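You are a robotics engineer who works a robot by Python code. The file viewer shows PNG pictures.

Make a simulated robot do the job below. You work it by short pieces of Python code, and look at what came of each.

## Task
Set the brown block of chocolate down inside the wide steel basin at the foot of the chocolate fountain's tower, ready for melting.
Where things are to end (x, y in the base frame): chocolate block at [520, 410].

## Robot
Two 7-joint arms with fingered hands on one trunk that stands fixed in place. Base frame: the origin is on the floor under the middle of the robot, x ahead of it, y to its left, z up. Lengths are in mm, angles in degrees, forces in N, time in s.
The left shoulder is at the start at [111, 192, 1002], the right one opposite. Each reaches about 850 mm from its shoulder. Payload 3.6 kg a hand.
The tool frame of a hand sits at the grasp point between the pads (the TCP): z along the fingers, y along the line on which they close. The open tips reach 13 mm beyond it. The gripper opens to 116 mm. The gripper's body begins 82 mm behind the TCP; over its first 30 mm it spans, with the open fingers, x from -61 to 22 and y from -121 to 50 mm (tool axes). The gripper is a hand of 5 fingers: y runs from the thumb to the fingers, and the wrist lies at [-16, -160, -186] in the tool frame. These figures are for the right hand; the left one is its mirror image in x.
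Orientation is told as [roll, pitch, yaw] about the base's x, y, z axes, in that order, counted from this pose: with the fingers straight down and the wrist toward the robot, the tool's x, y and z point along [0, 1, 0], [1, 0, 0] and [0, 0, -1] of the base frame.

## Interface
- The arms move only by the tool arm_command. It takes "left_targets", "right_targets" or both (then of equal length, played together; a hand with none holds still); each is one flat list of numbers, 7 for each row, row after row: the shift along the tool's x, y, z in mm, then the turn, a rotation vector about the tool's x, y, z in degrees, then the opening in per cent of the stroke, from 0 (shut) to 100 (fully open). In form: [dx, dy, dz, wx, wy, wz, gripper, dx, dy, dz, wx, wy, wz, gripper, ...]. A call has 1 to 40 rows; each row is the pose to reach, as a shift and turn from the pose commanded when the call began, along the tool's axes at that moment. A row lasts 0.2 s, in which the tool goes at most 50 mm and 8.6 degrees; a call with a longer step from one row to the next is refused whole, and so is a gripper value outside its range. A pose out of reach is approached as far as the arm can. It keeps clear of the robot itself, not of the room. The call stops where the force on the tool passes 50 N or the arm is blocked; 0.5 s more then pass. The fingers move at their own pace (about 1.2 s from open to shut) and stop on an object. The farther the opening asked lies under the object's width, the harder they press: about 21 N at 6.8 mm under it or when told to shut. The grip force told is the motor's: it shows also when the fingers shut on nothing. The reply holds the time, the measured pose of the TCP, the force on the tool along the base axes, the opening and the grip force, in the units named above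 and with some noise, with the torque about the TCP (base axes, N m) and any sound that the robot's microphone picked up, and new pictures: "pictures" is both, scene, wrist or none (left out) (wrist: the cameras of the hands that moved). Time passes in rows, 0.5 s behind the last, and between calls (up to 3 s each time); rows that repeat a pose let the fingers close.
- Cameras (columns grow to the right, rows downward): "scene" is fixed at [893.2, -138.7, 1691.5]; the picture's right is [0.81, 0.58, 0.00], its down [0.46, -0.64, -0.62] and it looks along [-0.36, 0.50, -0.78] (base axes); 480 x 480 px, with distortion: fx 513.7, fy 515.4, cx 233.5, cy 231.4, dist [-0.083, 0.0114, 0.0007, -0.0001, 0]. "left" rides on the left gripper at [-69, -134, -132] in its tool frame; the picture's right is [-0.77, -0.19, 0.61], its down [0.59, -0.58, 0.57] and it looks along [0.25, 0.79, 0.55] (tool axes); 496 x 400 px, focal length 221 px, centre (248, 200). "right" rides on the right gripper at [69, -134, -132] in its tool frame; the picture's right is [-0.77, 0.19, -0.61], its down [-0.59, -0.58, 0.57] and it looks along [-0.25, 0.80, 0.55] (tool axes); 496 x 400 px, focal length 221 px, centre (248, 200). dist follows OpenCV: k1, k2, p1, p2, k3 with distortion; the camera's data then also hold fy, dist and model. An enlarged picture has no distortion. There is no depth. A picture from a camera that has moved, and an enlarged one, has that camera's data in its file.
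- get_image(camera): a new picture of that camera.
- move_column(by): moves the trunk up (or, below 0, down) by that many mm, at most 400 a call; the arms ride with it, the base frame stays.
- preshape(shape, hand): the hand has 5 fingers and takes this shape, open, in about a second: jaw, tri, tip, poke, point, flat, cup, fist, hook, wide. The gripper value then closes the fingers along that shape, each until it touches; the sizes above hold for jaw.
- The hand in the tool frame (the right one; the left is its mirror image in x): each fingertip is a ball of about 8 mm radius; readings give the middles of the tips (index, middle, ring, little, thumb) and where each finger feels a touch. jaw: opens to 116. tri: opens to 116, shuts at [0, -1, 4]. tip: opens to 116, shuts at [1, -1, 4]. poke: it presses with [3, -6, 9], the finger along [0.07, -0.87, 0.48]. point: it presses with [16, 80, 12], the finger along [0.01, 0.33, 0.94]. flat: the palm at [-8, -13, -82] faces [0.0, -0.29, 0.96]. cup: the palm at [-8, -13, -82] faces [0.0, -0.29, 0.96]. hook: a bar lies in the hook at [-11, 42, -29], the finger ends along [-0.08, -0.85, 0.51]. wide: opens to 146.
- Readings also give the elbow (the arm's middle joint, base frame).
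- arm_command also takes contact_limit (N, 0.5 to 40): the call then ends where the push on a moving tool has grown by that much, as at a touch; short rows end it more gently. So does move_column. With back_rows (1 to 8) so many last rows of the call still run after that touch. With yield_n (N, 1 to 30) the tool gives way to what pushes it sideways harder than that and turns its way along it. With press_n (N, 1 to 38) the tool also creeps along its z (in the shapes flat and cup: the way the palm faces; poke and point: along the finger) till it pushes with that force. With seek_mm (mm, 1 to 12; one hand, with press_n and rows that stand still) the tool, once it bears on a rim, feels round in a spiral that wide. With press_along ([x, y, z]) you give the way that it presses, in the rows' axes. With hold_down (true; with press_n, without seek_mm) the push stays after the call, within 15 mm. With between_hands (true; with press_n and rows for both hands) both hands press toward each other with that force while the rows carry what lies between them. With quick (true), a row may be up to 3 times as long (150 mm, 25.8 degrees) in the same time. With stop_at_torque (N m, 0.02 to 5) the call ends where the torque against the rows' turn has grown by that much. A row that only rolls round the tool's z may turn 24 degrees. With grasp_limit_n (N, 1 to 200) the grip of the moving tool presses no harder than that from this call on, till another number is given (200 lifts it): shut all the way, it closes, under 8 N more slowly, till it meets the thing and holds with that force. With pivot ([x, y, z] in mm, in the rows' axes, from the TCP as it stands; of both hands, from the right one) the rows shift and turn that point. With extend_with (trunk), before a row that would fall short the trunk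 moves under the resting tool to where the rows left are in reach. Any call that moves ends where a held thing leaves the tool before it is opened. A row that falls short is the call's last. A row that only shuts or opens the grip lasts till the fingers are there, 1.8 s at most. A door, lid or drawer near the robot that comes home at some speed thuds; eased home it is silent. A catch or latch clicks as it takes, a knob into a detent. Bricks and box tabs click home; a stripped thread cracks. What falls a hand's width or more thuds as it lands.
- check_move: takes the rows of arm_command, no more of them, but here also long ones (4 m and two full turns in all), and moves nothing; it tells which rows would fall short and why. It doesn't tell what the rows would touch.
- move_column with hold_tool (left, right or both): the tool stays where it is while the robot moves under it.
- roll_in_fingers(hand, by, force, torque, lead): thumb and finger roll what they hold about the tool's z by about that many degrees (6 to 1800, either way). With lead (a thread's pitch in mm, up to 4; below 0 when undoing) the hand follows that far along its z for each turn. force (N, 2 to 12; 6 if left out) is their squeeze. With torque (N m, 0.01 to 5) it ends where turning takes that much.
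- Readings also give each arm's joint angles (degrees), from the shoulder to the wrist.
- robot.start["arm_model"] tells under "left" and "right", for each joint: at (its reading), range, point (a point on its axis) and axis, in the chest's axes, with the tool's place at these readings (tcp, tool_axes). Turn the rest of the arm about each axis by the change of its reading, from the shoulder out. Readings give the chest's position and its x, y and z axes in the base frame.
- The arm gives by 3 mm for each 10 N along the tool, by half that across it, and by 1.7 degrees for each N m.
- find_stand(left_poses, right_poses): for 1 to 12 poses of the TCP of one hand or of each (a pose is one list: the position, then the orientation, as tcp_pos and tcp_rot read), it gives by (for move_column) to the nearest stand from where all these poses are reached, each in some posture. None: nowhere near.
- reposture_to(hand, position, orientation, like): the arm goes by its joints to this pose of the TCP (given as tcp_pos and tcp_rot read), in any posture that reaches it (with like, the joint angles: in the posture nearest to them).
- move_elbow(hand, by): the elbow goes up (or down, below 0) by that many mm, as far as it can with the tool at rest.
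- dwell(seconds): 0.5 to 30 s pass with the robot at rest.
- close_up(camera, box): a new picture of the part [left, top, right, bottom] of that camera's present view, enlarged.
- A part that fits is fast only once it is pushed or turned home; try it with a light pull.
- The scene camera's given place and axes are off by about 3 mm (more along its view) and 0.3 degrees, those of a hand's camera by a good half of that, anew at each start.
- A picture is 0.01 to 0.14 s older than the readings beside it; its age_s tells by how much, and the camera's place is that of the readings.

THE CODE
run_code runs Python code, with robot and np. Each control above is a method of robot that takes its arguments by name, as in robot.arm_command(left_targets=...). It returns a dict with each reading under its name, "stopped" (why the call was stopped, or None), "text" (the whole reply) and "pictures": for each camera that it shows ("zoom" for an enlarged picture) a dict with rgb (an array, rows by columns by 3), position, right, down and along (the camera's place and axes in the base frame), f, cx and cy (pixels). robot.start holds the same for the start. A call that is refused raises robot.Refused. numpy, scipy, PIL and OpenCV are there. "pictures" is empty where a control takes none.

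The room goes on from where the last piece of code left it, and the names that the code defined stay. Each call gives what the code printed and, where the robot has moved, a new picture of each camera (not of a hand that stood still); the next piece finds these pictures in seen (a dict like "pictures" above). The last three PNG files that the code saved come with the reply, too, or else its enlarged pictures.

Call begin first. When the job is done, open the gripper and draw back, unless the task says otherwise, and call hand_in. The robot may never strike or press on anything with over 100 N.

Request:
begin()

```text
The code runs in /workdir/runs/start0.
time: 0.0
left_tcp_pos: [452.7, 417.5, 1175.9]
left_tcp_rot: [0.1, 0.0, 0.1]
left_force: [0.1, -1.3, -0.2]
left_torque: [0.03, 0.0, 0.02]
left_finger_gap: 116.0
left_grasp_force: 0.0
left_shape: jaw
left_fingertips: [[-8.5, 66.7, 4.9], [9.8, 65.8, 5.1], [28.4, 67.0, -0.5], [44.2, 65.5, -19.7], [-0.6, -66.9, 3.8]]
left_joint angles: [30.0, 107.1, 46.3, 88.8, 97.3, -101.5, 15.8]
left_elbow: [149.9, 484.6, 1112.6]
right_tcp_pos: [578.9, -19.9, 1141.9]
right_tcp_rot: [0.0, 0.2, 0.0]
right_force: [0.4, 0.0, -0.2]
right_torque: [-0.02, 0.0, 0.0]
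right_finger_gap: 116.0
right_grasp_force: 0.1
right_shape: jaw
right_fingertips: [[9.5, 66.5, 4.1], [-9.9, 66.1, 4.7], [-27.8, 65.6, 0.2], [-44.0, 66.6, -20.6], [0.3, -67.9, 4.2]]
right_joint angles: [127.4, 52.0, -52.8, 95.9, -106.5, 105.5, -113.4]
right_elbow: [378.5, -285.9, 1181.5]
trunk travel left (down, up): [-200.0, 562.0]
chest position: [82.2, -0.6, 1007.2]
chest axes: [[0.9619, 0.0003, -0.2733], [-0.0004, 1.0, -0.0005], [0.2733, 0.0005, 0.9619]]
at 0 s; pictures: scene, right, left
```

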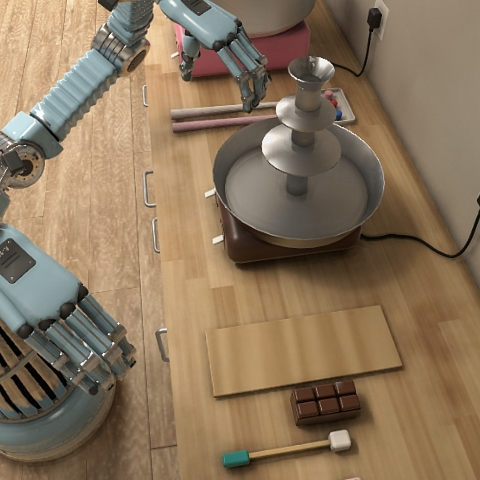

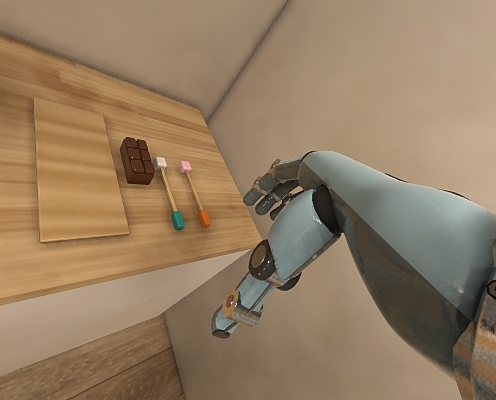

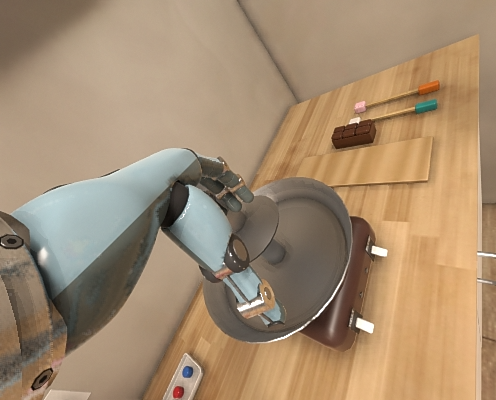

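```python
import json
s=robot.start
print(s.keys())
for k,v in s['pictures'].items():
    print(k,{a:(b if a!='rgb' else b.shape) for a,b in v.items()})
print(s['arm_model'])
r1=robot.close_up(camera='scene',box=[260,350,400,480])
r2=robot.close_up(camera='scene',box=[190,40,410,280])
```

```text
dict_keys(['stopped', 'text', 'time', 'left_tcp_pos', 'left_tcp_rot', 'left_force', 'left_torque', 'left_finger_gap', 'left_grasp_force', 'left_shape', 'left_fingertips', 'left_joint angles', 'left_elbow', 'right_tcp_pos', 'right_tcp_rot', 'right_force', 'right_torque', 'right_finger_gap', 'right_grasp_force', 'right_shape', 'right_fingertips', 'right_joint angles', 'right_elbow', 'trunk travel left (down, up)', 'chest position', 'chest axes', 'pictures', 'arm_model'])
scene {'position': array([ 893.2, -138.7, 1691.5]), 'right': array([0.8119, 0.5838, 0.    ]), 'down': array([ 0.4573, -0.636 , -0.6216]), 'along': array([-0.3629,  0.5046, -0.7834]), 'f': 513.7, 'cx': 233.5, 'cy': 231.4, 'fy': 515.4, 'dist': array([-0.083 ,  0.0114,  0.0007, -0.0001,  0.    ]), 'model': 'radial', 'age_s': 0.04, 'rgb': (480, 480, 3)}
right {'position': array([ 445.3,   50. , 1273.9]), 'right': array([ 0.188 , -0.7673,  0.6132]), 'down': array([-0.5763, -0.5917, -0.5638]), 'along': array([ 0.7954, -0.2474, -0.5533]), 'f': 220.7, 'cx': 248.0, 'cy': 200.0, 'age_s': 0.038, 'rgb': (400, 496, 3)}
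left {'position': array([ 318.2,  349. , 1309.4]), 'right': array([-0.1871, -0.7694, -0.6107]), 'down': array([-0.5765,  0.5894, -0.5659]), 'along': array([ 0.7954,  0.2462, -0.5539]), 'f': 220.7, 'cx': 248.0, 'cy': 200.0, 'age_s': 0.036, 'rgb': (400, 496, 3)}
{'left': {'at': [29.97, 107.06, 46.35, 88.83, 97.28, -101.53, 15.75], 'range': [[-66.0, 170.0], [-23.0, 147.0], [-147.0, 147.0], [2.0, 144.0], [-164.0, 164.0], [-115.0, 115.0], [-172.0, 172.0]], 'point': [[19.5, 124.1, 0.0], [29.5, 191.4, 2.6], [29.6, 280.8, 30.1], [36.7, 481.2, 121.5], [58.3, 484.7, 215.6], [104.5, 432.6, 398.6], [153.9, 432.6, 374.4]], 'axis': [[0.0003, -0.9552, -0.2959], [0.866, -0.1477, 0.4777], [-0.0009, -0.9558, -0.2941], [0.9717, 0.0686, -0.2259], [-0.236, 0.2663, -0.9345], [-0.1192, -0.9624, -0.2442], [-0.8978, -0.0005, 0.4404]], 'slides': [False, False, False, False, False, False, False], 'tcp': [309.5, 416.5, 263.2], 'tool_axes': [[-0.0004, 1.0, 0.0004], [0.9619, 0.0002, 0.2734], [0.2734, 0.0005, -0.9619]]}, 'right': {'at': [127.35, 52.04, -52.78, 95.89, -106.54, 105.52, -113.39], 'range': [[-66.0, 170.0], [-23.0, 147.0], [-147.0, 147.0], [2.0, 144.0], [-164.0, 164.0], [-115.0, 115.0], [-172.0, 172.0]], 'point': [[19.5, -125.0, -0.1], [35.5, -183.5, 30.8], [96.5, -220.9, 91.1], [238.7, -283.3, 247.4], [251.0, -210.9, 310.2], [236.8, -37.7, 400.6], [286.1, -37.6, 376.3]], 'axis': [[0.0, -0.9555, 0.2951], [0.6071, -0.2345, -0.7592], [0.652, -0.3991, 0.6447], [-0.7582, -0.3494, 0.5505], [-0.0724, 0.8842, 0.4615], [-0.4053, 0.3967, -0.8236], [0.8975, 0.0012, -0.4411]], 'slides': [False, False, False, False, False, False, False], 'tcp': [441.6, -21.2, 265.0], 'tool_axes': [[-0.0012, 1.0, 0.0003], [0.9621, 0.0011, 0.2727], [0.2727, 0.0006, -0.9621]]}}
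at 0 s; pictures: 002_zoom.png, 003_zoom.png
```

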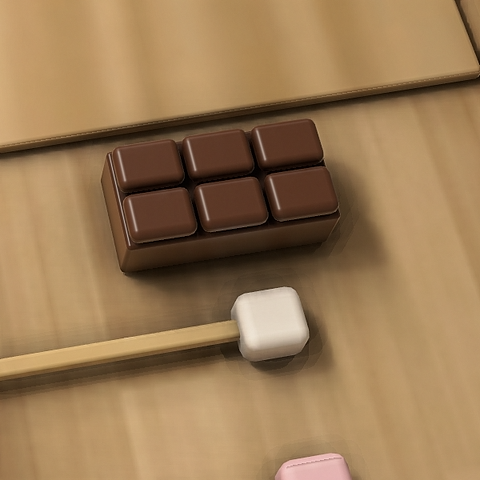

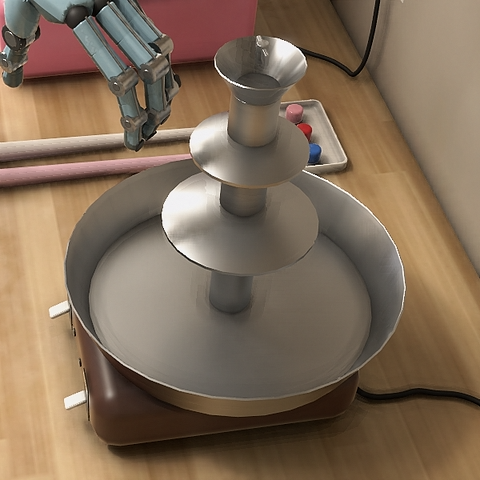

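```python
import cv2
from PIL import Image
from scipy.spatial.transform import Rotation as Rot
def ray(p,u,v):
    if p.get('dist') is not None:
        K=np.array([[p['f'],0,p['cx']],[0,p.get('fy',p['f']),p['cy']],[0,0,1]])
        x,y=cv2.undistortPoints(np.array([[[u,v]]],float),K,np.array(p['dist']))[0,0]
    else:
        x=(u-p['cx'])/p['f']; y=(v-p['cy'])/p.get('fy',p['f'])
    d=x*np.array(p['right'])+y*np.array(p['down'])+np.array(p['along'])
    return np.array(p['position'],float),d/np.linalg.norm(d)
def proj(p,X):
    X=np.atleast_2d(np.array(X,float))-p['position']
    c=np.stack([X@p['right'],X@p['down'],X@p['along']],1)
    x=c[:,0]/c[:,2]; y=c[:,1]/c[:,2]
    if p.get('dist') is not None:
        k1,k2,p1,p2,k3=p['dist']; r=x*x+y*y; g=1+k1*r+k2*r*r+k3*r**3
        x,y=x*g+2*p1*x*y+p2*(r+2*x*x), y*g+p1*(r+2*y*y)+2*p2*x*y
    return np.stack([p['cx']+p['f']*x,p['cy']+p.get('fy',p['f'])*y],1)
def tri(*obs):
    A=np.zeros((3,3));b=np.zeros(3);rs=[]
    for p,u,v in obs:
        o,d=ray(p,u,v);M=np.eye(3)-np.outer(d,d);A+=M;b+=M@o;rs.append((o,M))
    X=np.linalg.solve(A,b)
    return X.round(1),[round(float(np.linalg.norm(M@(X-o))),1) for o,M in rs]
def onz(p,u,v,z):
    o,d=ray(p,u,v); return (o+d*(z-o[2])/d[2]).round(1)
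zs1=r1['pictures']['zoom']; zs2=r2['pictures']['zoom']
print({a:b for a,b in zs1.items() if a!='rgb'})
zr1=robot.close_up(camera='right',box=[100,115,200,215])['pictures']['zoom']
zl1=robot.close_up(camera='left',box=[310,85,400,175])['pictures']['zoom']
zl2=robot.close_up(camera='left',box=[190,160,400,370])['pictures']['zoom']
print(zr1['rgb'].shape,zl1['rgb'].shape)
```

```text
{'position': array([ 893.2, -138.7, 1691.5]), 'right': array([0.8119, 0.5838, 0.    ]), 'down': array([ 0.4573, -0.636 , -0.6216]), 'along': array([-0.3629,  0.5046, -0.7834]), 'f': 1705.0, 'cx': -88.5, 'cy': -379.6, 'age_s': 0.04}
(400, 496, 3) (400, 496, 3)
at 0 s; pictures: 004_zoom.png, 005_zoom.png, 006_zoom.png
```

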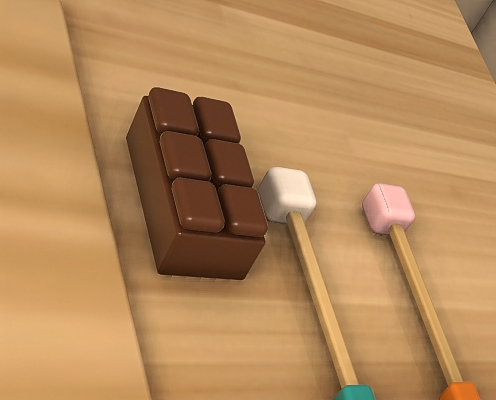

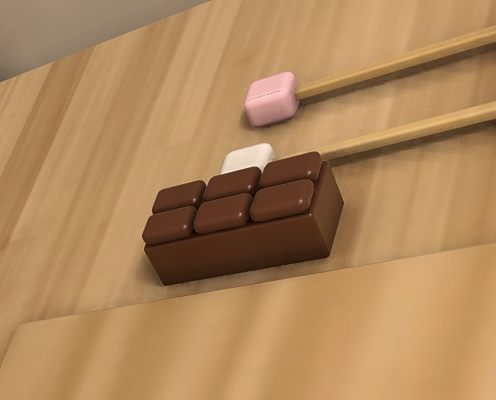

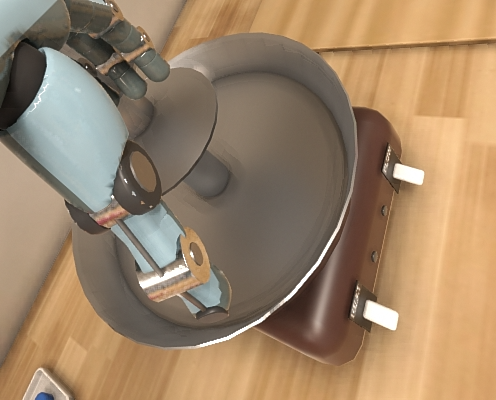

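```python
print('b near -y',tri((zs1,123,272),(zr1,243,279),(zl1,344,203)))
print('t near -y',tri((zs1,130,248),(zr1,265,239),(zl1,328,161)))
print('t near +y',tri((zs1,108,153),(zr1,180,234),(zl1,311,213)))
print('b near +y',tri((zs1,101,177),(zr1,159,274),(zl1,329,256)))
print('t far +y',tri((zr1,143,97),(zl1,144,249)))
print('b far +y',tri((zr1,126,138),(zl1,163,285)))
print('marsh',tri((zs1,270,322),(zr1,287,194)))
print('pink',tri((zr1,388,209),(zl1,271,99)))
S=s['pictures']['scene'];L=s['pictures']['left'];Rr=s['pictures']['right']
print('board',tri((S,215,396),(Rr,129,234),(L,433,137)),tri((S,206,331),(Rr,40,241),(L,428,180)),tri((S,402,366),(Rr,103,116),(L,303,157)))
print('switch',tri((zs2,75,400),(zl2,409,175)),tri((zs2,58,310),(zl2,381,315)))
print('tower base',tri((zs2,231,298),(zl2,211,180)))
```

```text
b near -y (array([823.2, 122.8, 880.7]), [3.6, 4.7, 1.9])
t near -y (array([823.2, 123.2, 914.4]), [3.1, 3.4, 1.0])
t near +y (array([792.3, 154.1, 914.6]), [3.6, 5.0, 2.3])
b near +y (array([791.4, 154.3, 881.7]), [3.9, 5.2, 2.2])
t far +y (array([864.9, 221.7, 910.6]), [3.5, 3.5])
b far +y (array([865.9, 221.9, 877.1]), [3.7, 3.7])
marsh (array([889.7, 139.1, 891.1]), [3.7, 3.7])
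pink (array([945.2,  86.4, 888.5]), [3.4, 3.4])
board (array([691.2,  84.7, 886.5]), [4.8, 5.8, 2.0]) (array([608.9, 167.8, 888.1]), [4.8, 4.8, 2.1]) (array([917. , 306.6, 889.3]), [3.2, 6.9, 4.8])
switch (array([522.7, 323.1, 919.9]), [1.8, 1.8]) (array([438.7, 406.6, 920.5]), [1.4, 1.4])
tower base (array([596.3, 480.8, 971.2]), [2.0, 2.0])
at 0 s; pictures: none, as the robot has not moved
```

```python
def show(p,name,scale=2,pts=None,lines=None,grid=0):
    im=cv2.resize(np.ascontiguousarray(p['rgb']).astype(np.uint8),None,fx=scale,fy=scale,interpolation=cv2.INTER_CUBIC)
    if grid:
        for g in range(0,500,grid):
            G=int((g+0.5)*scale)
            cv2.line(im,(G,0),(G,8),(255,255,0),1);cv2.putText(im,str(g),(G+2,20),0,0.4,(255,255,0))
            cv2.line(im,(0,G),(8,G),(255,255,0),1);cv2.putText(im,str(g),(10,G+4),0,0.4,(255,255,0))
    if pts is not None:
        for q in proj(p,pts): cv2.circle(im,tuple(int(round((a+0.5)*scale-0.5)) for a in q),3,(0,255,0),1)
    if lines is not None:
        for l in lines:
            q=(proj(p,l)+0.5)*scale-0.5
            cv2.polylines(im,[q.round().astype(np.int32)],False,(0,255,255),1,cv2.LINE_AA)
    Image.fromarray(im).save(name)
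show(zs2,'a.png',2,grid=50);show(zl2,'b.png',2,grid=50)
```

```text
at 0 s; pictures: a.png, b.png
```

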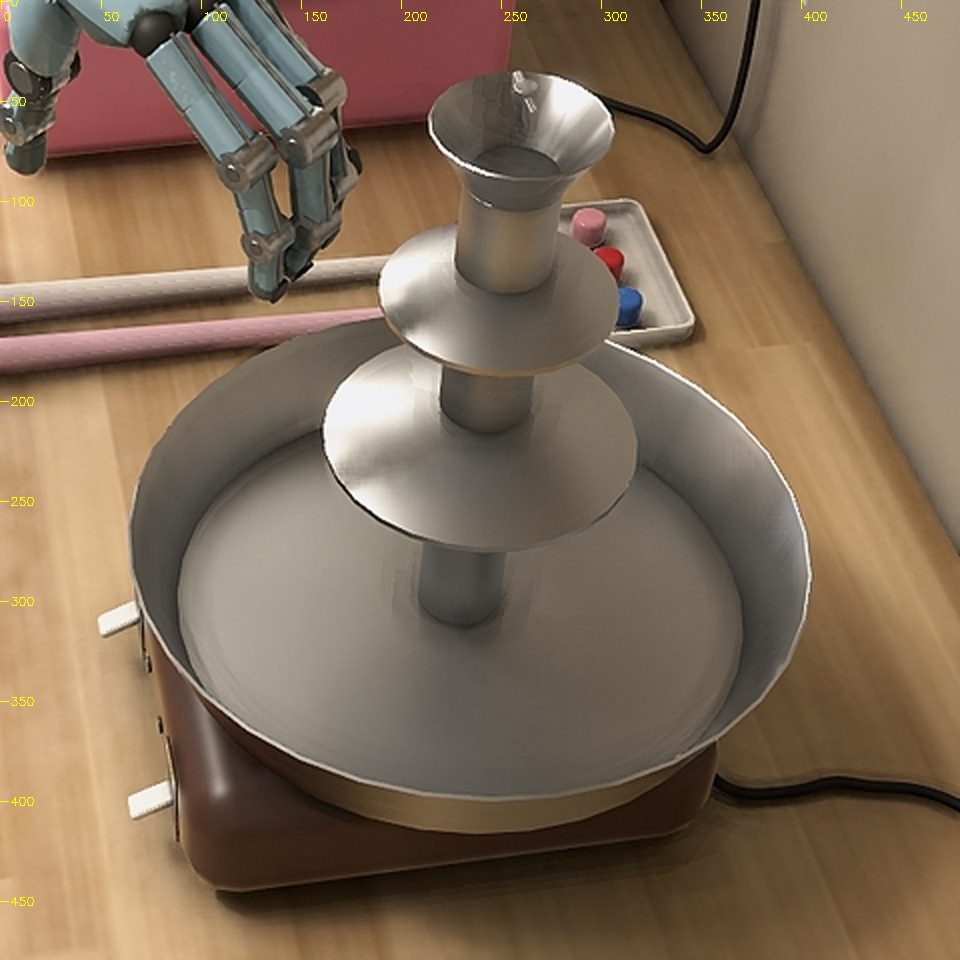

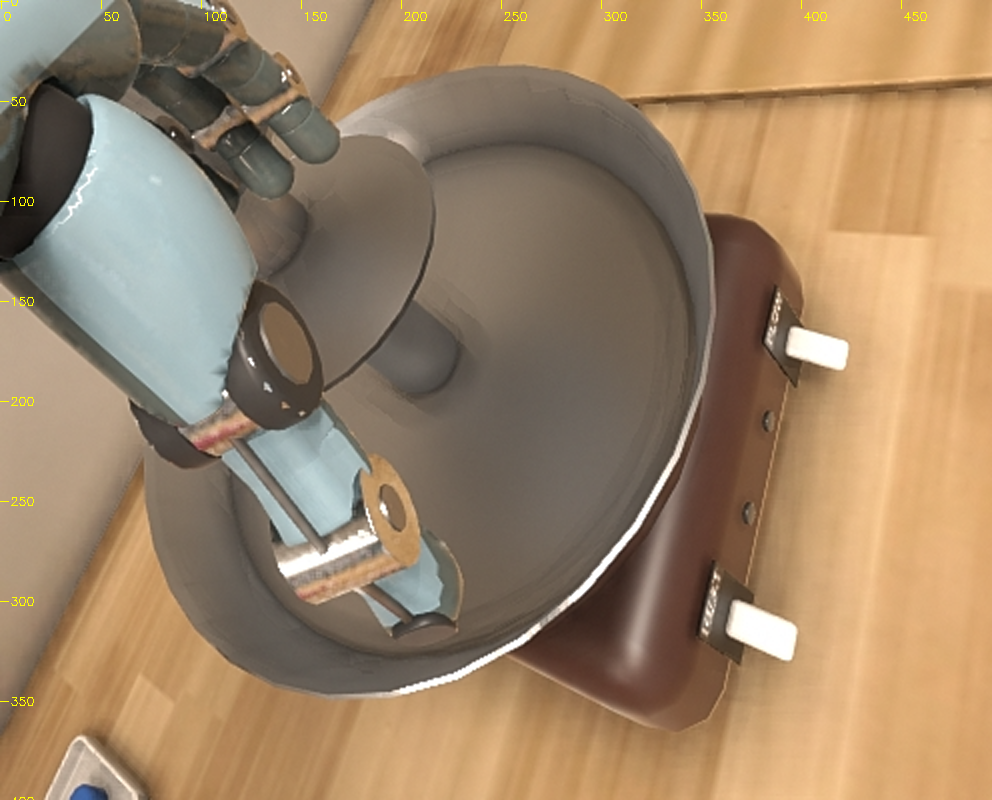

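```python
from scipy.optimize import least_squares
def fitc(obs,x0,fix=None):
    def res(x):
        r=[]
        for p,pts in obs:
            for u,v in pts:
                o,d=ray(p,u/2-0.25,v/2-0.25);X=o+d*(x[2]-o[2])/d[2]
                r.append(np.hypot(X[0]-x[0],X[1]-x[1])-x[3])
        if fix is not None: r+= [(x[0]-fix[0]),(x[1]-fix[1])]
        return r
    f=least_squares(res,x0);return f.x.round(1),np.abs(f.fun).max().round(1)
rim=fitc([(zs2,[(130,530),(150,455),(210,385),(320,329),(650,360),(750,428),(800,505),(810,580),(780,675),(715,742),(600,787),(490,798),(360,778),(250,728),(165,645)]),
 (zl2,[(385,97),(450,71),(520,66),(600,86),(675,155),(711,250),(705,370),(665,480),(600,575),(500,655),(400,692),(310,693),(215,650),(160,570),(145,480)])],[596,480,1020,160])
flo=fitc([(zs2,[(178,600),(200,520),(260,462),(315,432),(660,475),(720,540),(743,620),(725,700)]),(zl2,[(440,155),(520,143),(600,168),(660,225),(692,300),(690,400),(380,655),(300,630),(245,560)])],[596,480,970,140])
print(rim,flo)
t1=fitc([(zs2,[(322,435),(345,380),(400,347),(600,375),(637,450),(605,515),(490,549),(390,528),(340,485)]),(zl2,[(350,135),(400,145),(430,185),(433,240),(405,310),(360,362),(330,388)])],[596,480,1080,70])
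print(t1)
print(fitc([(zs2,[(379,285),(400,245),(450,223),(600,260),(620,305),(590,355),(505,375),(420,352),(390,320)])],[596,480,1140,50],fix=t1[0]))
print(fitc([(zs2,[(428,122),(455,87),(520,71),(585,88),(614,128),(590,163),(525,177),(455,160)])],[596,480,1200,40],fix=t1[0]))
```

```text
(array([ 595.1,  479.4, 1017.4,  158.9]), np.float64(4.2)) (array([596.4, 480. , 971.7, 137.9]), np.float64(2.7))
(array([ 594.6,  480.1, 1075.4,   71.2]), np.float64(2.6))
(array([ 595. ,  480.3, 1155.7,   50.4]), np.float64(1.3))
(array([ 594.6,  480.1, 1237.2,   35.2]), np.float64(1.4))
at 0 s; pictures: none, as the robot has not moved
```

```python
R0=np.array([[0,1,0],[1,0,0],[0,0,-1]],float).T
def Rm(rpy): return Rot.from_euler('xyz',rpy,degrees=True).as_matrix()@R0
def rpy(R): return Rot.from_matrix(R@R0.T).as_euler('xyz',degrees=True)
for nm,kw in [('L B',dict(left_poses=[[844,172,906,20,0,43],[520,410,997,20,0,-47]])),
              ('L Bpick',dict(left_poses=[[844,172,906,20,0,43]])),
              ('R B',dict(right_poses=[[844,172,906,-20,0,43],[520,410,997,-20,0,133]])),
              ('L A',dict(left_poses=[[844,172,906,0,0,-47],[520,410,997,0,0,43]])),
              ('R A',dict(right_poses=[[844,172,906,0,0,-47],[520,410,997,0,0,43]]))]:
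    try: print(nm,robot.find_stand(**kw)['text'])
    except Exception as e: print(nm,e)
zs=[]
for sh in ['tri','wide','jaw']:
    r=robot.preshape(shape=sh,hand='right');print(sh,r['right_fingertips'],r['right_finger_gap'])
    zs.append(robot.close_up(camera='scene',box=[0,230,190,420])['pictures']['zoom'])
```

```text
L B by: None
L Bpick by: None
R B by: None
L A by: None
R A by: None
tri [[9.5, 66.0, 5.5], [-9.9, 66.1, 4.7], [-26.6, -24.8, -46.5], [-38.9, -27.7, -51.8], [0.3, -67.9, 4.2]] 107.1
wide [[9.6, 80.5, -4.1], [-9.8, 80.4, -4.8], [-28.9, 71.8, -3.6], [-47.0, 65.8, -19.6], [0.0, -80.2, -2.9]] 140.3
jaw [[9.3, 65.8, 5.0], [-10.6, 66.3, 3.7], [-26.6, 67.5, -0.4], [-44.4, 69.5, -22.8], [0.1, -67.4, 3.4]] 106.0
at 3 s; pictures: scene, right, 013_zoom.png, 015_zoom.png, 017_zoom.png
```

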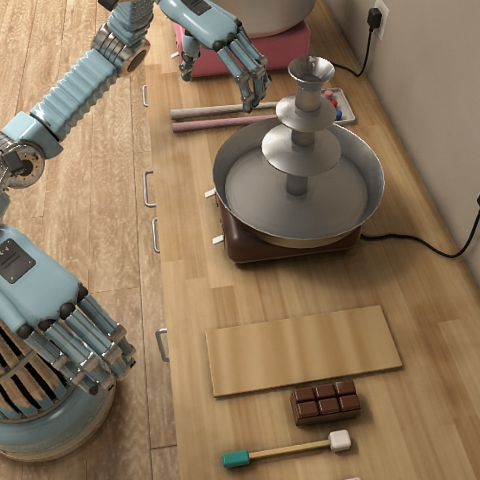

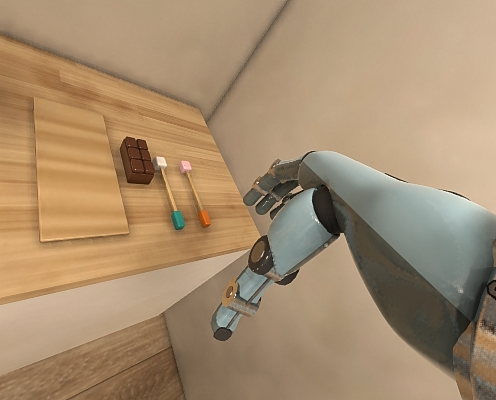

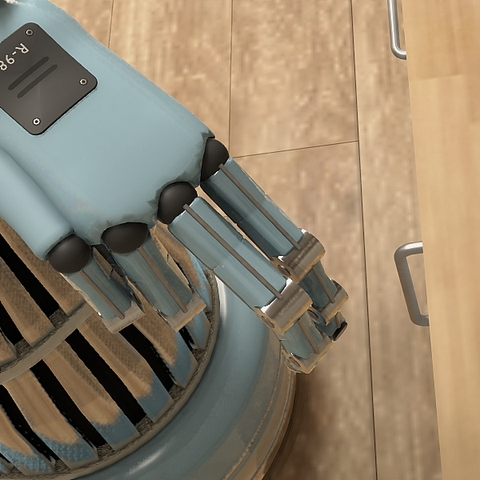

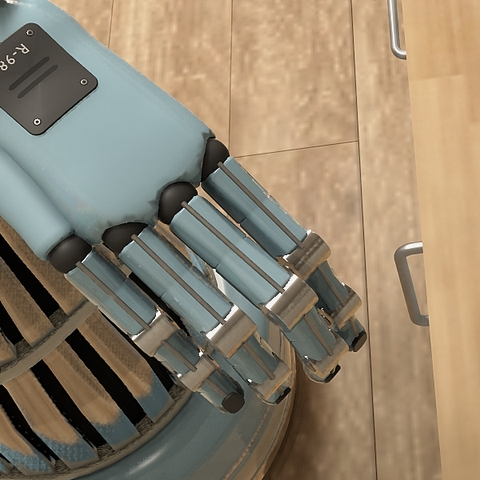

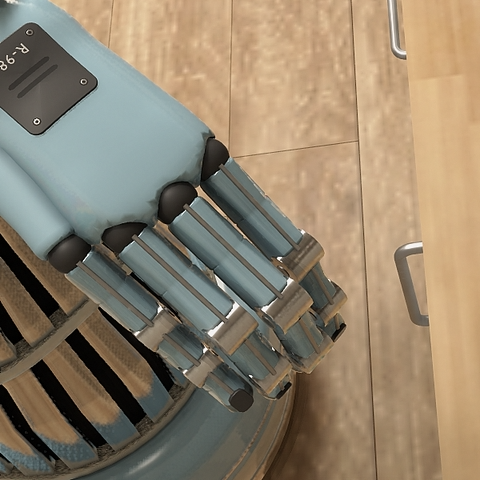

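```python
import time
t=time.time()
def fs(hand,poses):
    try:
        r=robot.find_stand(**{hand+'_poses':[list(map(float,p)) for p in poses]}); return r['text']
    except Exception as e: return 'ERR '+str(e)
for hand in ['left','right']:
    for yaw in [-47,0,43]:
        for pitch in [0,-20,-40]:
            print(hand,'pick',yaw,pitch,fs(hand,[[844,172,906,0,pitch,yaw]]))
print(time.time()-t)
for hand,rot in [('left',[20,0,-47]),('left',[0,0,43]),('left',[0,-20,43]),('right',[0,0,43]),('right',[0,-20,43]),('right',[-20,0,133])]:
    print(hand,'place',rot,fs(hand,[[520,410,997]+rot]))
print(time.time()-t)
```

```text
left pick -47 0 by: None
left pick -47 -20 by: None
left pick -47 -40 by: -200.0
left pick 0 0 by: -100.0
left pick 0 -20 by: -100.0
left pick 0 -40 by: -100.0
left pick 43 0 by: None
left pick 43 -20 by: -200.0
left pick 43 -40 by: -100.0
right pick -47 0 by: None
right pick -47 -20 by: None
right pick -47 -40 by: None
right pick 0 0 by: None
right pick 0 -20 by: None
right pick 0 -40 by: -200.0
right pick 43 0 by: None
right pick 43 -20 by: -200.0
right pick 43 -40 by: -200.0
4.667155742645264
left place [20, 0, -47] by: 0.0
left place [0, 0, 43] by: 0.0
left place [0, -20, 43] by: 0.0
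right place [0, 0, 43] by: None
right place [0, -20, 43] by: 0.0
right place [-20, 0, 133] by: None
5.823291540145874
at 3 s; pictures: scene, right
```

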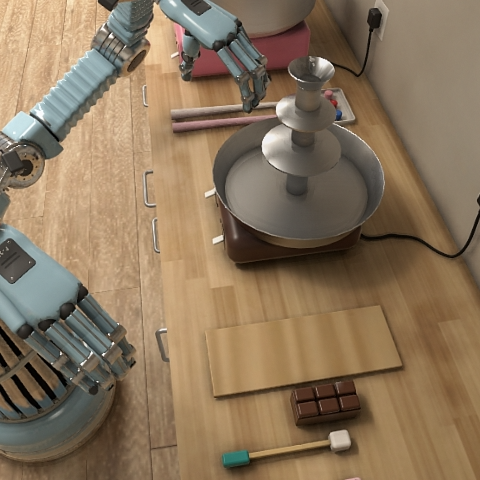

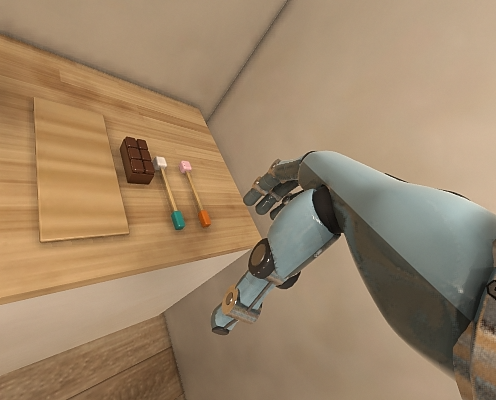

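```python
AM=s['arm_model']
def fk(hand,q,chest):
    m=AM[hand];cp,cR=chest
    R=np.eye(3);t=np.zeros(3);pts=[]
    for i in range(7):
        p=np.array(m['point'][i]);a=np.array(m['axis'][i]);a=a/np.linalg.norm(a)
        pts.append(cp+cR@(R@p+t))
        Ri=Rot.from_rotvec(a*np.radians(q[i]-m['at'][i])).as_matrix()
        t=R@(p-Ri@p)+t;R=R@Ri
    return cp+cR@(R@np.array(m['tcp'])+t), cR@R@np.array(m['tool_axes']).T, np.array(pts)
def chest_of(r): return np.array(r['chest position']),np.array(r['chest axes']).T
ch0=chest_of(s)
for h in ['left','right']:
    p,R,pts=fk(h,s[h+'_joint angles'],ch0);print(p,rpy(R));print(pts.round())
    print('wrist pts in tool',((pts[4:]-p)@R).round())
print('edge',[onz(S,u,v,880) for u,v in [(177,470),(162,280),(148,100)]])
print('wall',[onz(S,u,v,880) for u,v in [(478,285),(400,160),(330,20)]])
print('skewer',[onz(S,u,v,888) for u,v in [(224,461),(249,457),(340,441)]])
print('board',[onz(S,u,v,886) for u,v in [(215,396),(206,331),(380,306),(402,366)]])
print('block',[onz(zs1,u,v,913) for u,v in [(130,248),(108,153),(340,213)]],[onz(zs1,u,v,880) for u,v in [(123,272),(101,177),(324,242)]])
```

```text
[ 451.76108037  416.05157316 1175.78013521] [-0.03554713 -0.01788632  0.07698454]
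[[ 101.  124. 1002.]
 [ 111.  191. 1002.]
 [ 119.  280. 1028.]
 [ 150.  481. 1114.]
 [ 197.  484. 1199.]
 [ 292.  432. 1362.]
 [ 332.  432. 1325.]]
wrist pts in tool [[  68. -255.  -23.]
 [  16. -160. -186.]
 [  16. -119. -149.]]
[ 579.09173258  -20.99670514 1141.51586396] [-0.01667986  0.02981909  0.17328092]
[[ 101. -126. 1002.]
 [ 125. -184. 1027.]
 [ 200. -221. 1069.]
 [ 380. -283. 1180.]
 [ 408. -211. 1237.]
 [ 419.  -38. 1328.]
 [ 460.  -38. 1291.]]
wrist pts in tool [[-189. -171.  -96.]
 [ -16. -160. -186.]
 [ -16. -119. -149.]]
edge [array([713.6, -33.6, 880. ]), array([476. , 211.2, 880. ]), array([ 90.7, 603.3, 880. ])]
wall [array([969.4, 550. , 880. ]), array([705.6, 776.1, 880. ]), array([ 275.6, 1227.7,  880. ])]
skewer [array([764. ,  16.6, 888. ]), array([791. ,  43.2, 888. ]), array([891.2, 143. , 888. ])]
board [array([692.4,  89.5, 886. ]), array([609.9, 173.2, 886. ]), array([835.4, 395.5, 886. ]), array([917.3, 312. , 886. ])]
block [array([823.6, 126.9, 913. ]), array([792.5, 158.5, 913. ]), array([893.3, 196.4, 913. ])] [array([823.7, 126.7, 880. ]), array([791.7, 159. , 880. ]), array([893.4, 193.9, 880. ])]
at 3 s; pictures: none, as the robot has not moved
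```

```python
last={'r':robot.dwell(seconds=0.5)}
grip={'left':100.,'right':100.}
def pose(hand):
    r=last['r'];return np.array(r[hand+'_tcp_pos'],float),Rm(r[hand+'_tcp_rot'])
def rows_for(hand,way,g=None,step=30,ang=6,hold=0):
    p0,Ra=pose(hand);rows=[];p,R=p0,Ra;gg=grip[hand] if g is None else g
    for P,Q in way:
        P=np.array(P,float);Q=R if Q is None else (Rm(Q) if np.ndim(Q)==1 else Q)
        rv=Rot.from_matrix(R.T@Q).as_rotvec()
        n=max(1,int(np.ceil(max(np.linalg.norm(P-p)/step,np.degrees(np.linalg.norm(rv))/ang))))
        for i in range(1,n+1):
            pi=p+(P-p)*i/n;Ri=R@Rot.from_rotvec(rv*i/n).as_matrix()
            rows.append(list(Ra.T@(pi-p0))+list(np.degrees(Rot.from_matrix(Ra.T@Ri).as_rotvec()))+[gg])
        p,R=P,Q
    rows+= [rows[-1]]*hold
    return rows
def flat(rows): return [float(x) for r in rows for x in r]
def brief(r,hand):
    print('stopped',r['stopped'],'| pos',r[hand+'_tcp_pos'],'rot',r[hand+'_tcp_rot'],'F',r[hand+'_force'],'T',r[hand+'_torque'],'gap',r[hand+'_finger_gap'],'gf',r[hand+'_grasp_force'],'\n q',r[hand+'_joint angles'],'elbow',r[hand+'_elbow'],'chest',r['chest position'])
    for k in r:
        if any(w in k for w in ['sound','touch','heard','short','note']): print(' ',k,r[k])
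def move(hand,way,g=None,step=30,ang=6,hold=0,**kw):
    rows=rows_for(hand,way,g,step,ang,hold)
    r=robot.arm_command(**{hand+'_targets':flat(rows)},**kw);last['r']=r
    if g is not None: grip[hand]=g
    brief(r,hand);return r
def check(hand,way,**kw):
    rows=rows_for(hand,way,**kw)
    print(len(rows),robot.check_move(**{hand+'_targets':flat(rows)})['text'])
P=np.array([660,70,1180.]);xt=S['position']-P;xt/=np.linalg.norm(xt)
hdir=np.cross([0,0,1],xt);hdir/=np.linalg.norm(hdir)
a=np.array([1,0,0.]);b=np.array([0,.652,.758]);
Rside=np.stack([xt,hdir,np.cross(xt,hdir)],1)@np.stack([a,b,np.cross(a,b)],1).T
Rside=Rot.from_matrix(Rside).as_matrix()
print(rpy(Rside),hdir,proj(S,[P,P+Rside@[-16,-160,-186]]))
check('right',[(P,Rside)])
print(last['r']['text'])
```

```text
[111.7509382   23.30730152   3.41245728] [ 0.66687892  0.74516609 -0.        ] [[174.93247914 299.81395581]
 [-35.93485794 338.39040941]]
19 every row is in reach
right fingertips at the last pose, as now bent (base frame): [[725.0, 75.0, 1164.0], [718.0, 80.0, 1147.0], [712.0, 83.0, 1131.0], [702.0, 70.0, 1110.0], [600.0, 70.0, 1208.0]]
time: 3.9
left_tcp_pos: [452.6, 417.4, 1176.0]
left_tcp_rot: [0.0, 0.0, 0.1]
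left_force: [-0.5, 0.3, -0.3]
left_mean force: [-0.12, -0.27, -0.14]
left_torque: [-0.02, -0.01, 0.01]
left_finger_gap: 116.0
left_grasp_force: 0.1
left_shape: jaw
left_fingertips: [[-8.5, 66.7, 4.9], [9.8, 65.8, 5.1], [28.4, 67.0, -0.5], [44.2, 65.5, -19.7], [-0.6, -66.9, 3.8]]
left_joint angles: [30.0, 107.1, 46.4, 88.8, 97.3, -101.6, 15.8]
left_elbow: [149.9, 484.6, 1112.6]
right_tcp_pos: [578.7, -20.1, 1141.6]
right_tcp_rot: [0.0, 0.2, 0.0]
right_force: [-0.2, 0.0, 0.4]
right_mean force: [0.05, -0.15, 0.05]
right_torque: [-0.01, 0.03, 0.01]
right_finger_gap: 114.8
right_grasp_force: 0.1
right_shape: jaw
right_fingertips: [[9.3, 65.8, 5.0], [-10.6, 66.3, 3.7], [-26.8, 67.2, 0.0], [-43.4, 66.1, -20.4], [-0.7, -66.1, 3.8]]
right_joint angles: [127.3, 52.0, -52.8, 96.0, -106.5, 105.5, -113.3]
right_elbow: [378.5, -285.9, 1181.5]
trunk travel left (down, up): [-200.0, 562.0]
chest position: [82.3, -0.6, 1007.1]
chest axes: [[0.9619, -0.0001, -0.2733], [0.0, 1.0, -0.0005], [0.2733, 0.0004, 0.9619]]
at 4 s; pictures: scene
```

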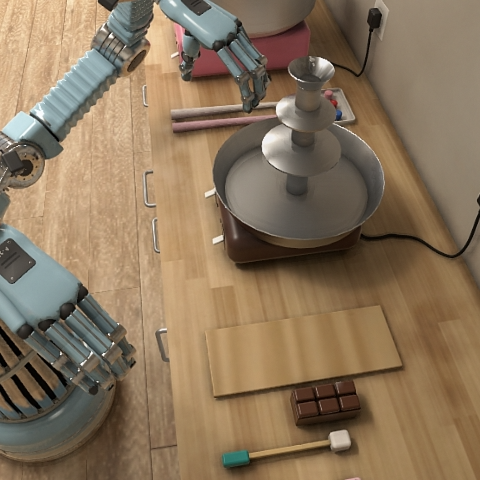

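```python
r=move('right',[(P,Rside)],hold=2)
def toolgrid(z,hand,name,xplane=5,scale=2):
    p,R=pose(hand);lines=[]
    for y in range(-140,101,20): lines.append([p+R@[xplane,y,zz] for zz in (-160,20)])
    for zz in range(-160,21,20): lines.append([p+R@[xplane,y,zz] for y in (-140,100)])
    im=cv2.resize(np.ascontiguousarray(z['rgb']).astype(np.uint8),None,fx=scale,fy=scale,interpolation=cv2.INTER_CUBIC)
    # rectify onto tool plane: 4 px/mm, y right, z down
    ys=np.arange(-150,110,0.25);zs_=np.arange(-170,30,0.25)
    Y,Z=np.meshgrid(ys,zs_);X=p+np.stack([np.full(Y.size,xplane),Y.ravel(),Z.ravel()],1)@R.T
    uv=proj(z,X).reshape(Y.shape+(2,)).astype(np.float32)
    im=cv2.remap(np.ascontiguousarray(z['rgb']).astype(np.uint8),uv[...,0],uv[...,1],cv2.INTER_CUBIC)
    raw=im.copy()
    for y in range(-140,101,20):
        c=int((y+150)*4);cv2.line(im,(c,0),(c,799),(255,255,0) if y else (255,0,0),1);cv2.putText(im,str(y),(c+2,12),0,0.45,(255,255,255))
    for zz in range(-160,21,20):
        c=int((zz+170)*4);cv2.line(im,(0,c),(1039,c),(255,255,0) if zz else (255,0,0),1);cv2.putText(im,str(zz),(2,c-2),0,0.45,(255,255,255))
    im=cv2.addWeighted(im,0.6,raw,0.4,0)
    for t in last['r'][hand+'_fingertips']: cv2.circle(im,(int((t[1]+150)*4),int((t[2]+170)*4)),32,(0,255,0),1)
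    Image.fromarray(im).save(name);return raw
side={}
for g in [100,52,39]:
    r=move('right',[(P,Rside)],g=g,hold=5)
    z=robot.close_up(camera='scene',box=[0,190,250,440])['pictures']['zoom']
    side[g]=toolgrid(z,'right',f'side{g}.png');print(r['right_fingertips'])
```

```text
stopped None | pos [660.3, 69.5, 1181.7] rot [111.9, 23.1, 3.5] F [-0.2, -0.7, -0.1] T [-0.04, -0.02, 0.0] gap 114.8 gf 0.1 
 q [87.5, 48.0, -29.5, 107.2, -131.7, 51.2, -23.8] elbow [406.9, -324.3, 991.0] chest [83.0, 1.0, 1006.2]
stopped None | pos [660.5, 71.3, 1179.4] rot [111.6, 23.5, 3.3] F [-0.6, -1.1, -0.3] T [-0.01, 0.0, 0.0] gap 114.8 gf 0.0 
 q [87.6, 48.1, -29.6, 107.4, -131.4, 51.7, -23.7] elbow [406.9, -324.3, 991.0] chest [83.1, 1.0, 1006.2]
[[9.3, 65.8, 5.0], [-10.6, 66.3, 3.7], [-26.8, 67.2, 0.0], [-43.4, 66.1, -20.4], [0.9, -66.1, 3.8]]
stopped None | pos [659.9, 68.5, 1177.9] rot [111.9, 23.0, 3.4] F [-0.5, 0.0, -0.5] T [0.0, 0.0, -0.01] gap 60.4 gf 0.0 
 q [87.1, 48.2, -29.4, 107.8, -131.8, 51.4, -23.6] elbow [407.7, -326.2, 989.4] chest [83.1, 1.0, 1006.2]
[[8.9, 35.7, 4.2], [-9.4, 36.9, 3.9], [-27.2, 38.8, -0.7], [-43.0, 41.4, -17.2], [0.0, -40.5, 5.6]]
stopped None | pos [660.1, 70.6, 1180.8] rot [111.5, 23.5, 3.3] F [0.2, -0.3, 0.0] T [0.0, 0.01, 0.02] gap 45.6 gf 0.1 
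 q [88.0, 48.1, -29.6, 107.3, -131.2, 52.0, -23.7] elbow [405.4, -324.2, 994.7] chest [83.1, 1.0, 1006.2]
[[8.6, 30.0, 4.7], [-10.5, 29.8, 3.5], [-27.3, 30.6, -0.4], [-44.1, 33.7, -16.7], [0.4, -30.2, 4.9]]
at 13 s; pictures: scene, right, side100.png, side52.png, side39.png
```

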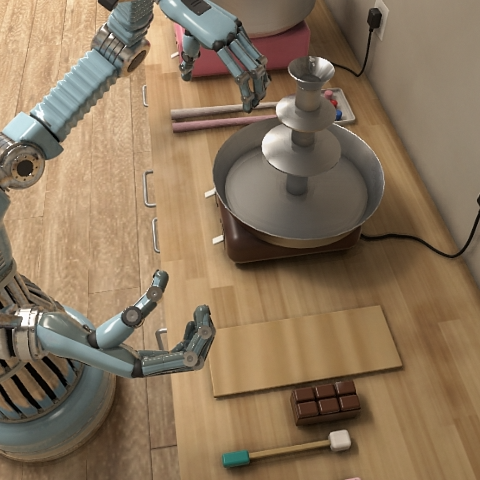

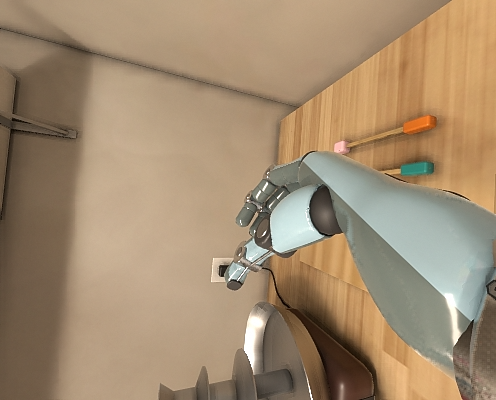

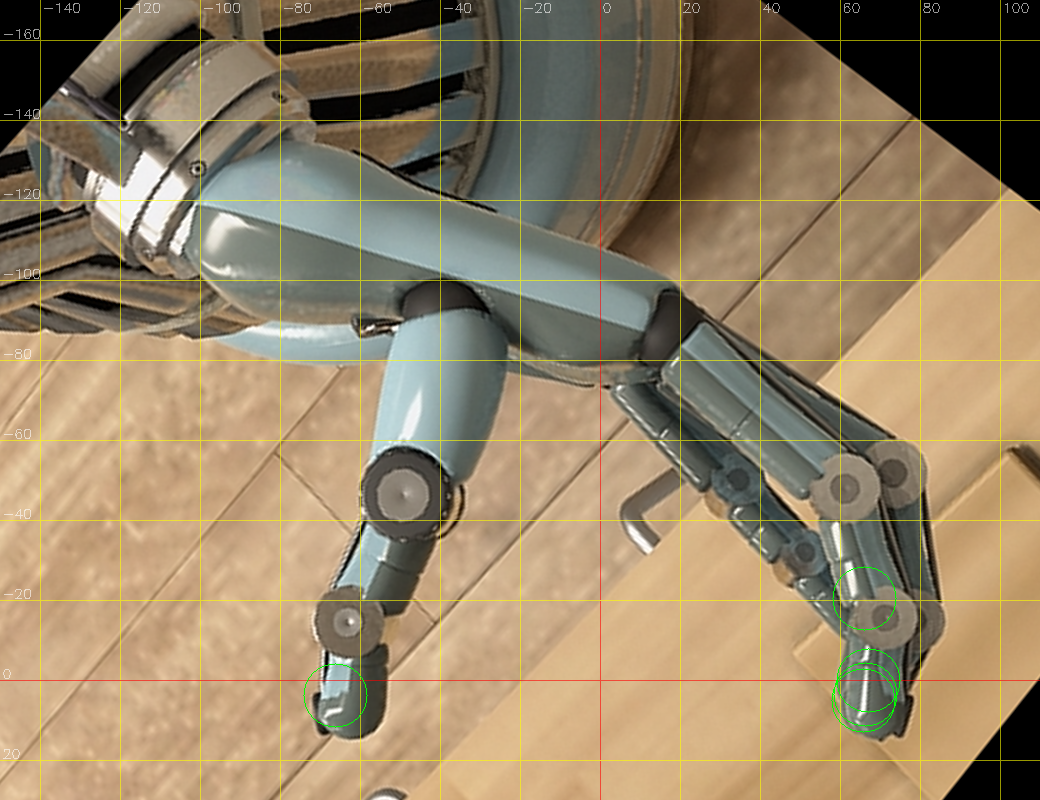

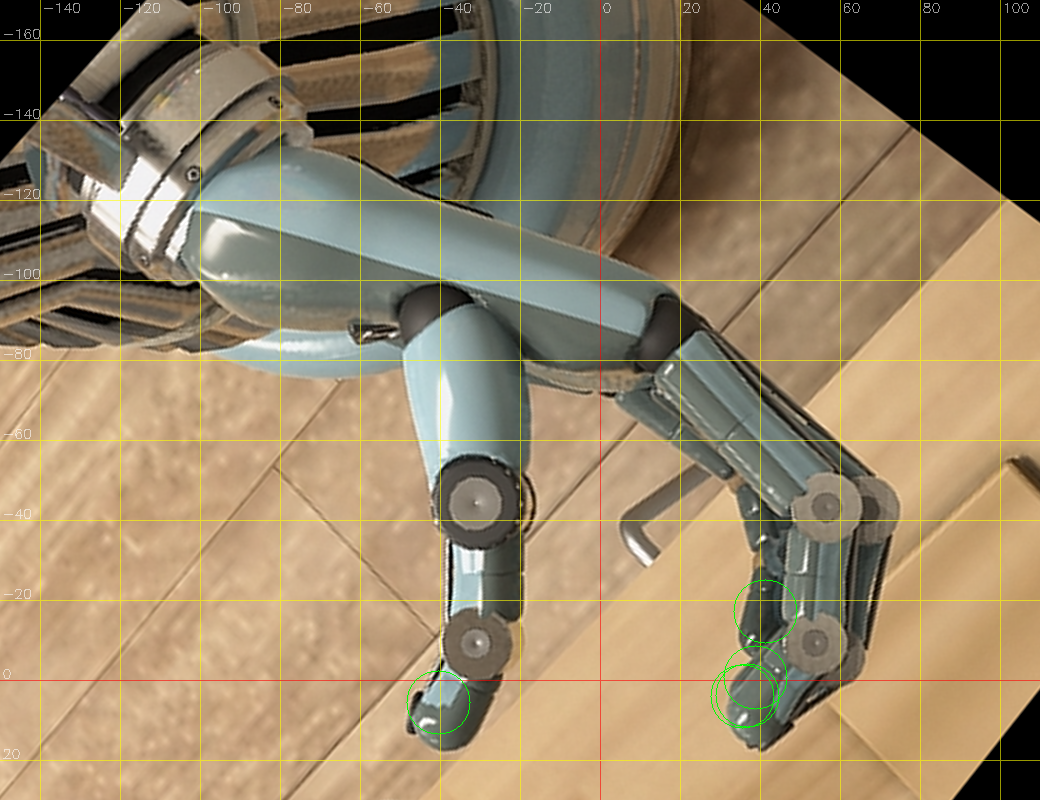

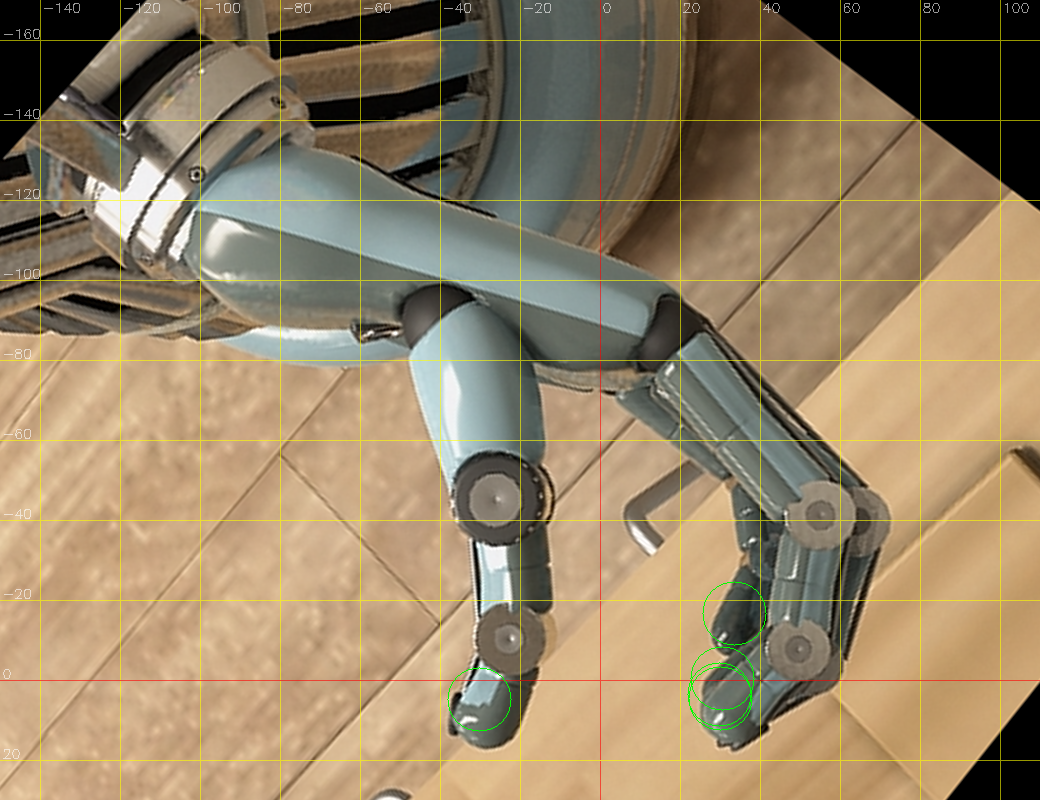

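```python
for roll in [0,-8,-20]:
    print('pick L roll',roll,fs('left',[[843,176,908,roll,0,45]]))
for yaw in [120,135]:
  for roll in [0,-8]:
    print('place L',yaw,roll,fs('left',[[520,410,999,roll,0,yaw]]),fs('left',[[520,410,999,roll,0,yaw],[520,410,1100,roll,0,yaw]]))
print('L B1 pick',[fs('left',[[x,y,908,25,0,45]]) for x,y in [(800,176),(760,176),(720,200)]])
print('R B2 place',fs('right',[[520,410,999,8,0,-45]]))
print('R pick',[fs('right',[[843,176,908,ro,0,45]]) for ro in (0,10,25)])
# top view: tool -z toward camera
zt=-(S['position']-P);zt/=np.linalg.norm(zt);yt=np.cross([0,0,1],-zt);yt/=np.linalg.norm(yt)
Rtop=np.stack([np.cross(yt,zt),yt,zt],1);print(rpy(Rtop))
check('right',[(P,Rtop)])
```

```text
pick L roll 0 by: None
pick L roll -8 by: None
pick L roll -20 by: -100.0
place L 120 0 by: 0.0 by: 100.0
place L 120 -8 by: 0.0 by: 100.0
place L 135 0 by: 0.0 by: None
place L 135 -8 by: 0.0 by: 0.0
L B1 pick ['by: None', 'by: None', 'by: -100.0']
R B2 place by: None
R pick ['by: None', 'by: None', 'by: None']
[3.14594900e+01 1.27222187e-14 4.81733671e+01]
17 every row is in reach
right fingertips at the last pose, as now bent (base frame): [[673.0, 98.0, 1181.0], [685.0, 88.0, 1172.0], [698.0, 77.0, 1167.0], [717.0, 64.0, 1172.0], [637.0, 48.0, 1176.0]]
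at 13 s; pictures: scene
```

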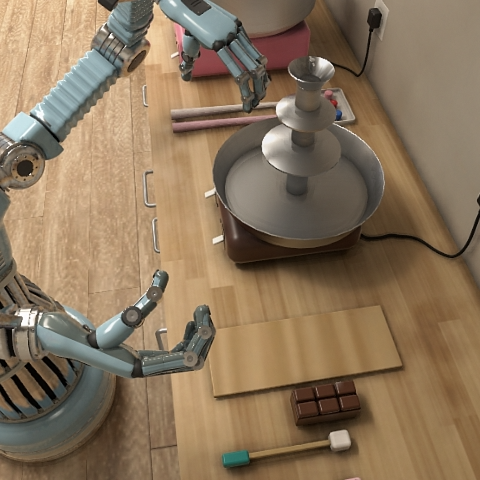

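```python
def rect(z,hand,name,axis,val,r1,r2):
    p,R=pose(hand);ax=[i for i in range(3) if i!=axis]
    A,B=np.meshgrid(np.arange(*r1,0.25),np.arange(*r2,0.25));T=np.zeros((A.size,3));T[:,axis]=val
    ia,ib=(1,0) if axis==2 else ((0,2) if axis==1 else (1,2))
    T[:,ia]=A.ravel();T[:,ib]=B.ravel()
    uv=proj(z,p+T@R.T).reshape(A.shape+(2,)).astype(np.float32)
    raw=cv2.remap(np.ascontiguousarray(z['rgb']).astype(np.uint8),uv[...,0],uv[...,1],cv2.INTER_CUBIC);im=raw.copy()
    for y in range(-200,201,20):
        c=int((y-r1[0])*4);cv2.line(im,(c,0),(c,2000),(255,255,0) if y else (255,0,0),1);cv2.putText(im,str(y),(c+2,12),0,0.45,(255,255,255))
        c=int((y-r2[0])*4);cv2.line(im,(0,c),(2000,c),(255,255,0) if y else (255,0,0),1);cv2.putText(im,str(y),(2,c-2),0,0.45,(255,255,255))
    im=cv2.addWeighted(im,0.6,raw,0.4,0)
    for t in last['r'][hand+'_fingertips']: cv2.circle(im,(int((t[ia]-r1[0])*4),int((t[ib]-r2[0])*4)),32,(0,255,0),1)
    Image.fromarray(im).save(name)
robot.preshape(shape='tri',hand='right');last['r']=robot.dwell(seconds=1)
r=move('right',[(P,Rside)],g=86,hold=5);print(r['right_fingertips'])
z=robot.close_up(camera='scene',box=[0,190,250,440])['pictures']['zoom'];rect(z,'right','tri_side.png',0,-10,(-150,110),(-170,30))
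r=move('right',[(P,Rtop)],hold=3)
z=robot.close_up(camera='scene',box=[0,170,280,450])['pictures']['zoom'];rect(z,'right','tri_top.png',2,-60,(-150,110),(-100,100))
robot.preshape(shape='jaw',hand='right');last['r']=robot.dwell(seconds=1)
r=move('right',[(P,Rtop)],g=86,hold=5);print(r['right_fingertips'])
z=robot.close_up(camera='scene',box=[0,170,280,450])['pictures']['zoom'];rect(z,'right','jaw_top.png',2,-60,(-150,110),(-100,100))
```

```text
stopped None | pos [660.0, 69.7, 1180.4] rot [111.8, 23.2, 3.4] F [-0.1, -0.6, 0.4] T [0.02, 0.02, 0.0] gap 99.5 gf 0.0 
 q [87.5, 48.1, -29.5, 107.5, -131.7, 51.5, -23.7] elbow [408.7, -328.5, 988.5] chest [83.1, 1.0, 1006.2]
[[8.7, 57.7, 5.4], [-9.7, 57.1, 5.0], [-24.8, -27.4, -51.9], [-36.5, -29.0, -59.8], [0.3, -59.5, 5.0]]
stopped None | pos [659.8, 71.3, 1180.0] rot [31.8, 0.0, 48.5] F [0.1, -0.4, 0.0] T [0.01, 0.0, 0.02] gap 99.6 gf 0.1 
 q [144.6, 32.7, -135.6, 25.5, -161.1, -78.1, -17.7] elbow [379.3, -168.6, 1215.5] chest [82.7, 0.0, 1007.0]
stopped None | pos [660.6, 71.0, 1181.0] rot [31.3, 0.2, 48.2] F [0.1, 0.6, 0.3] T [0.04, -0.02, -0.01] gap 100.3 gf 0.1 
 q [145.3, 33.2, -136.0, 26.8, -161.4, -77.2, -17.7] elbow [373.5, -172.2, 1219.1] chest [82.6, -0.1, 1007.0]
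[[8.4, 57.3, 5.2], [-10.8, 58.1, 5.2], [-27.4, 58.8, -1.0], [-44.0, 60.9, -17.2], [-1.3, -58.8, 4.0]]
at 25 s; pictures: scene, right, tri_side.png, tri_top.png, jaw_top.png
```

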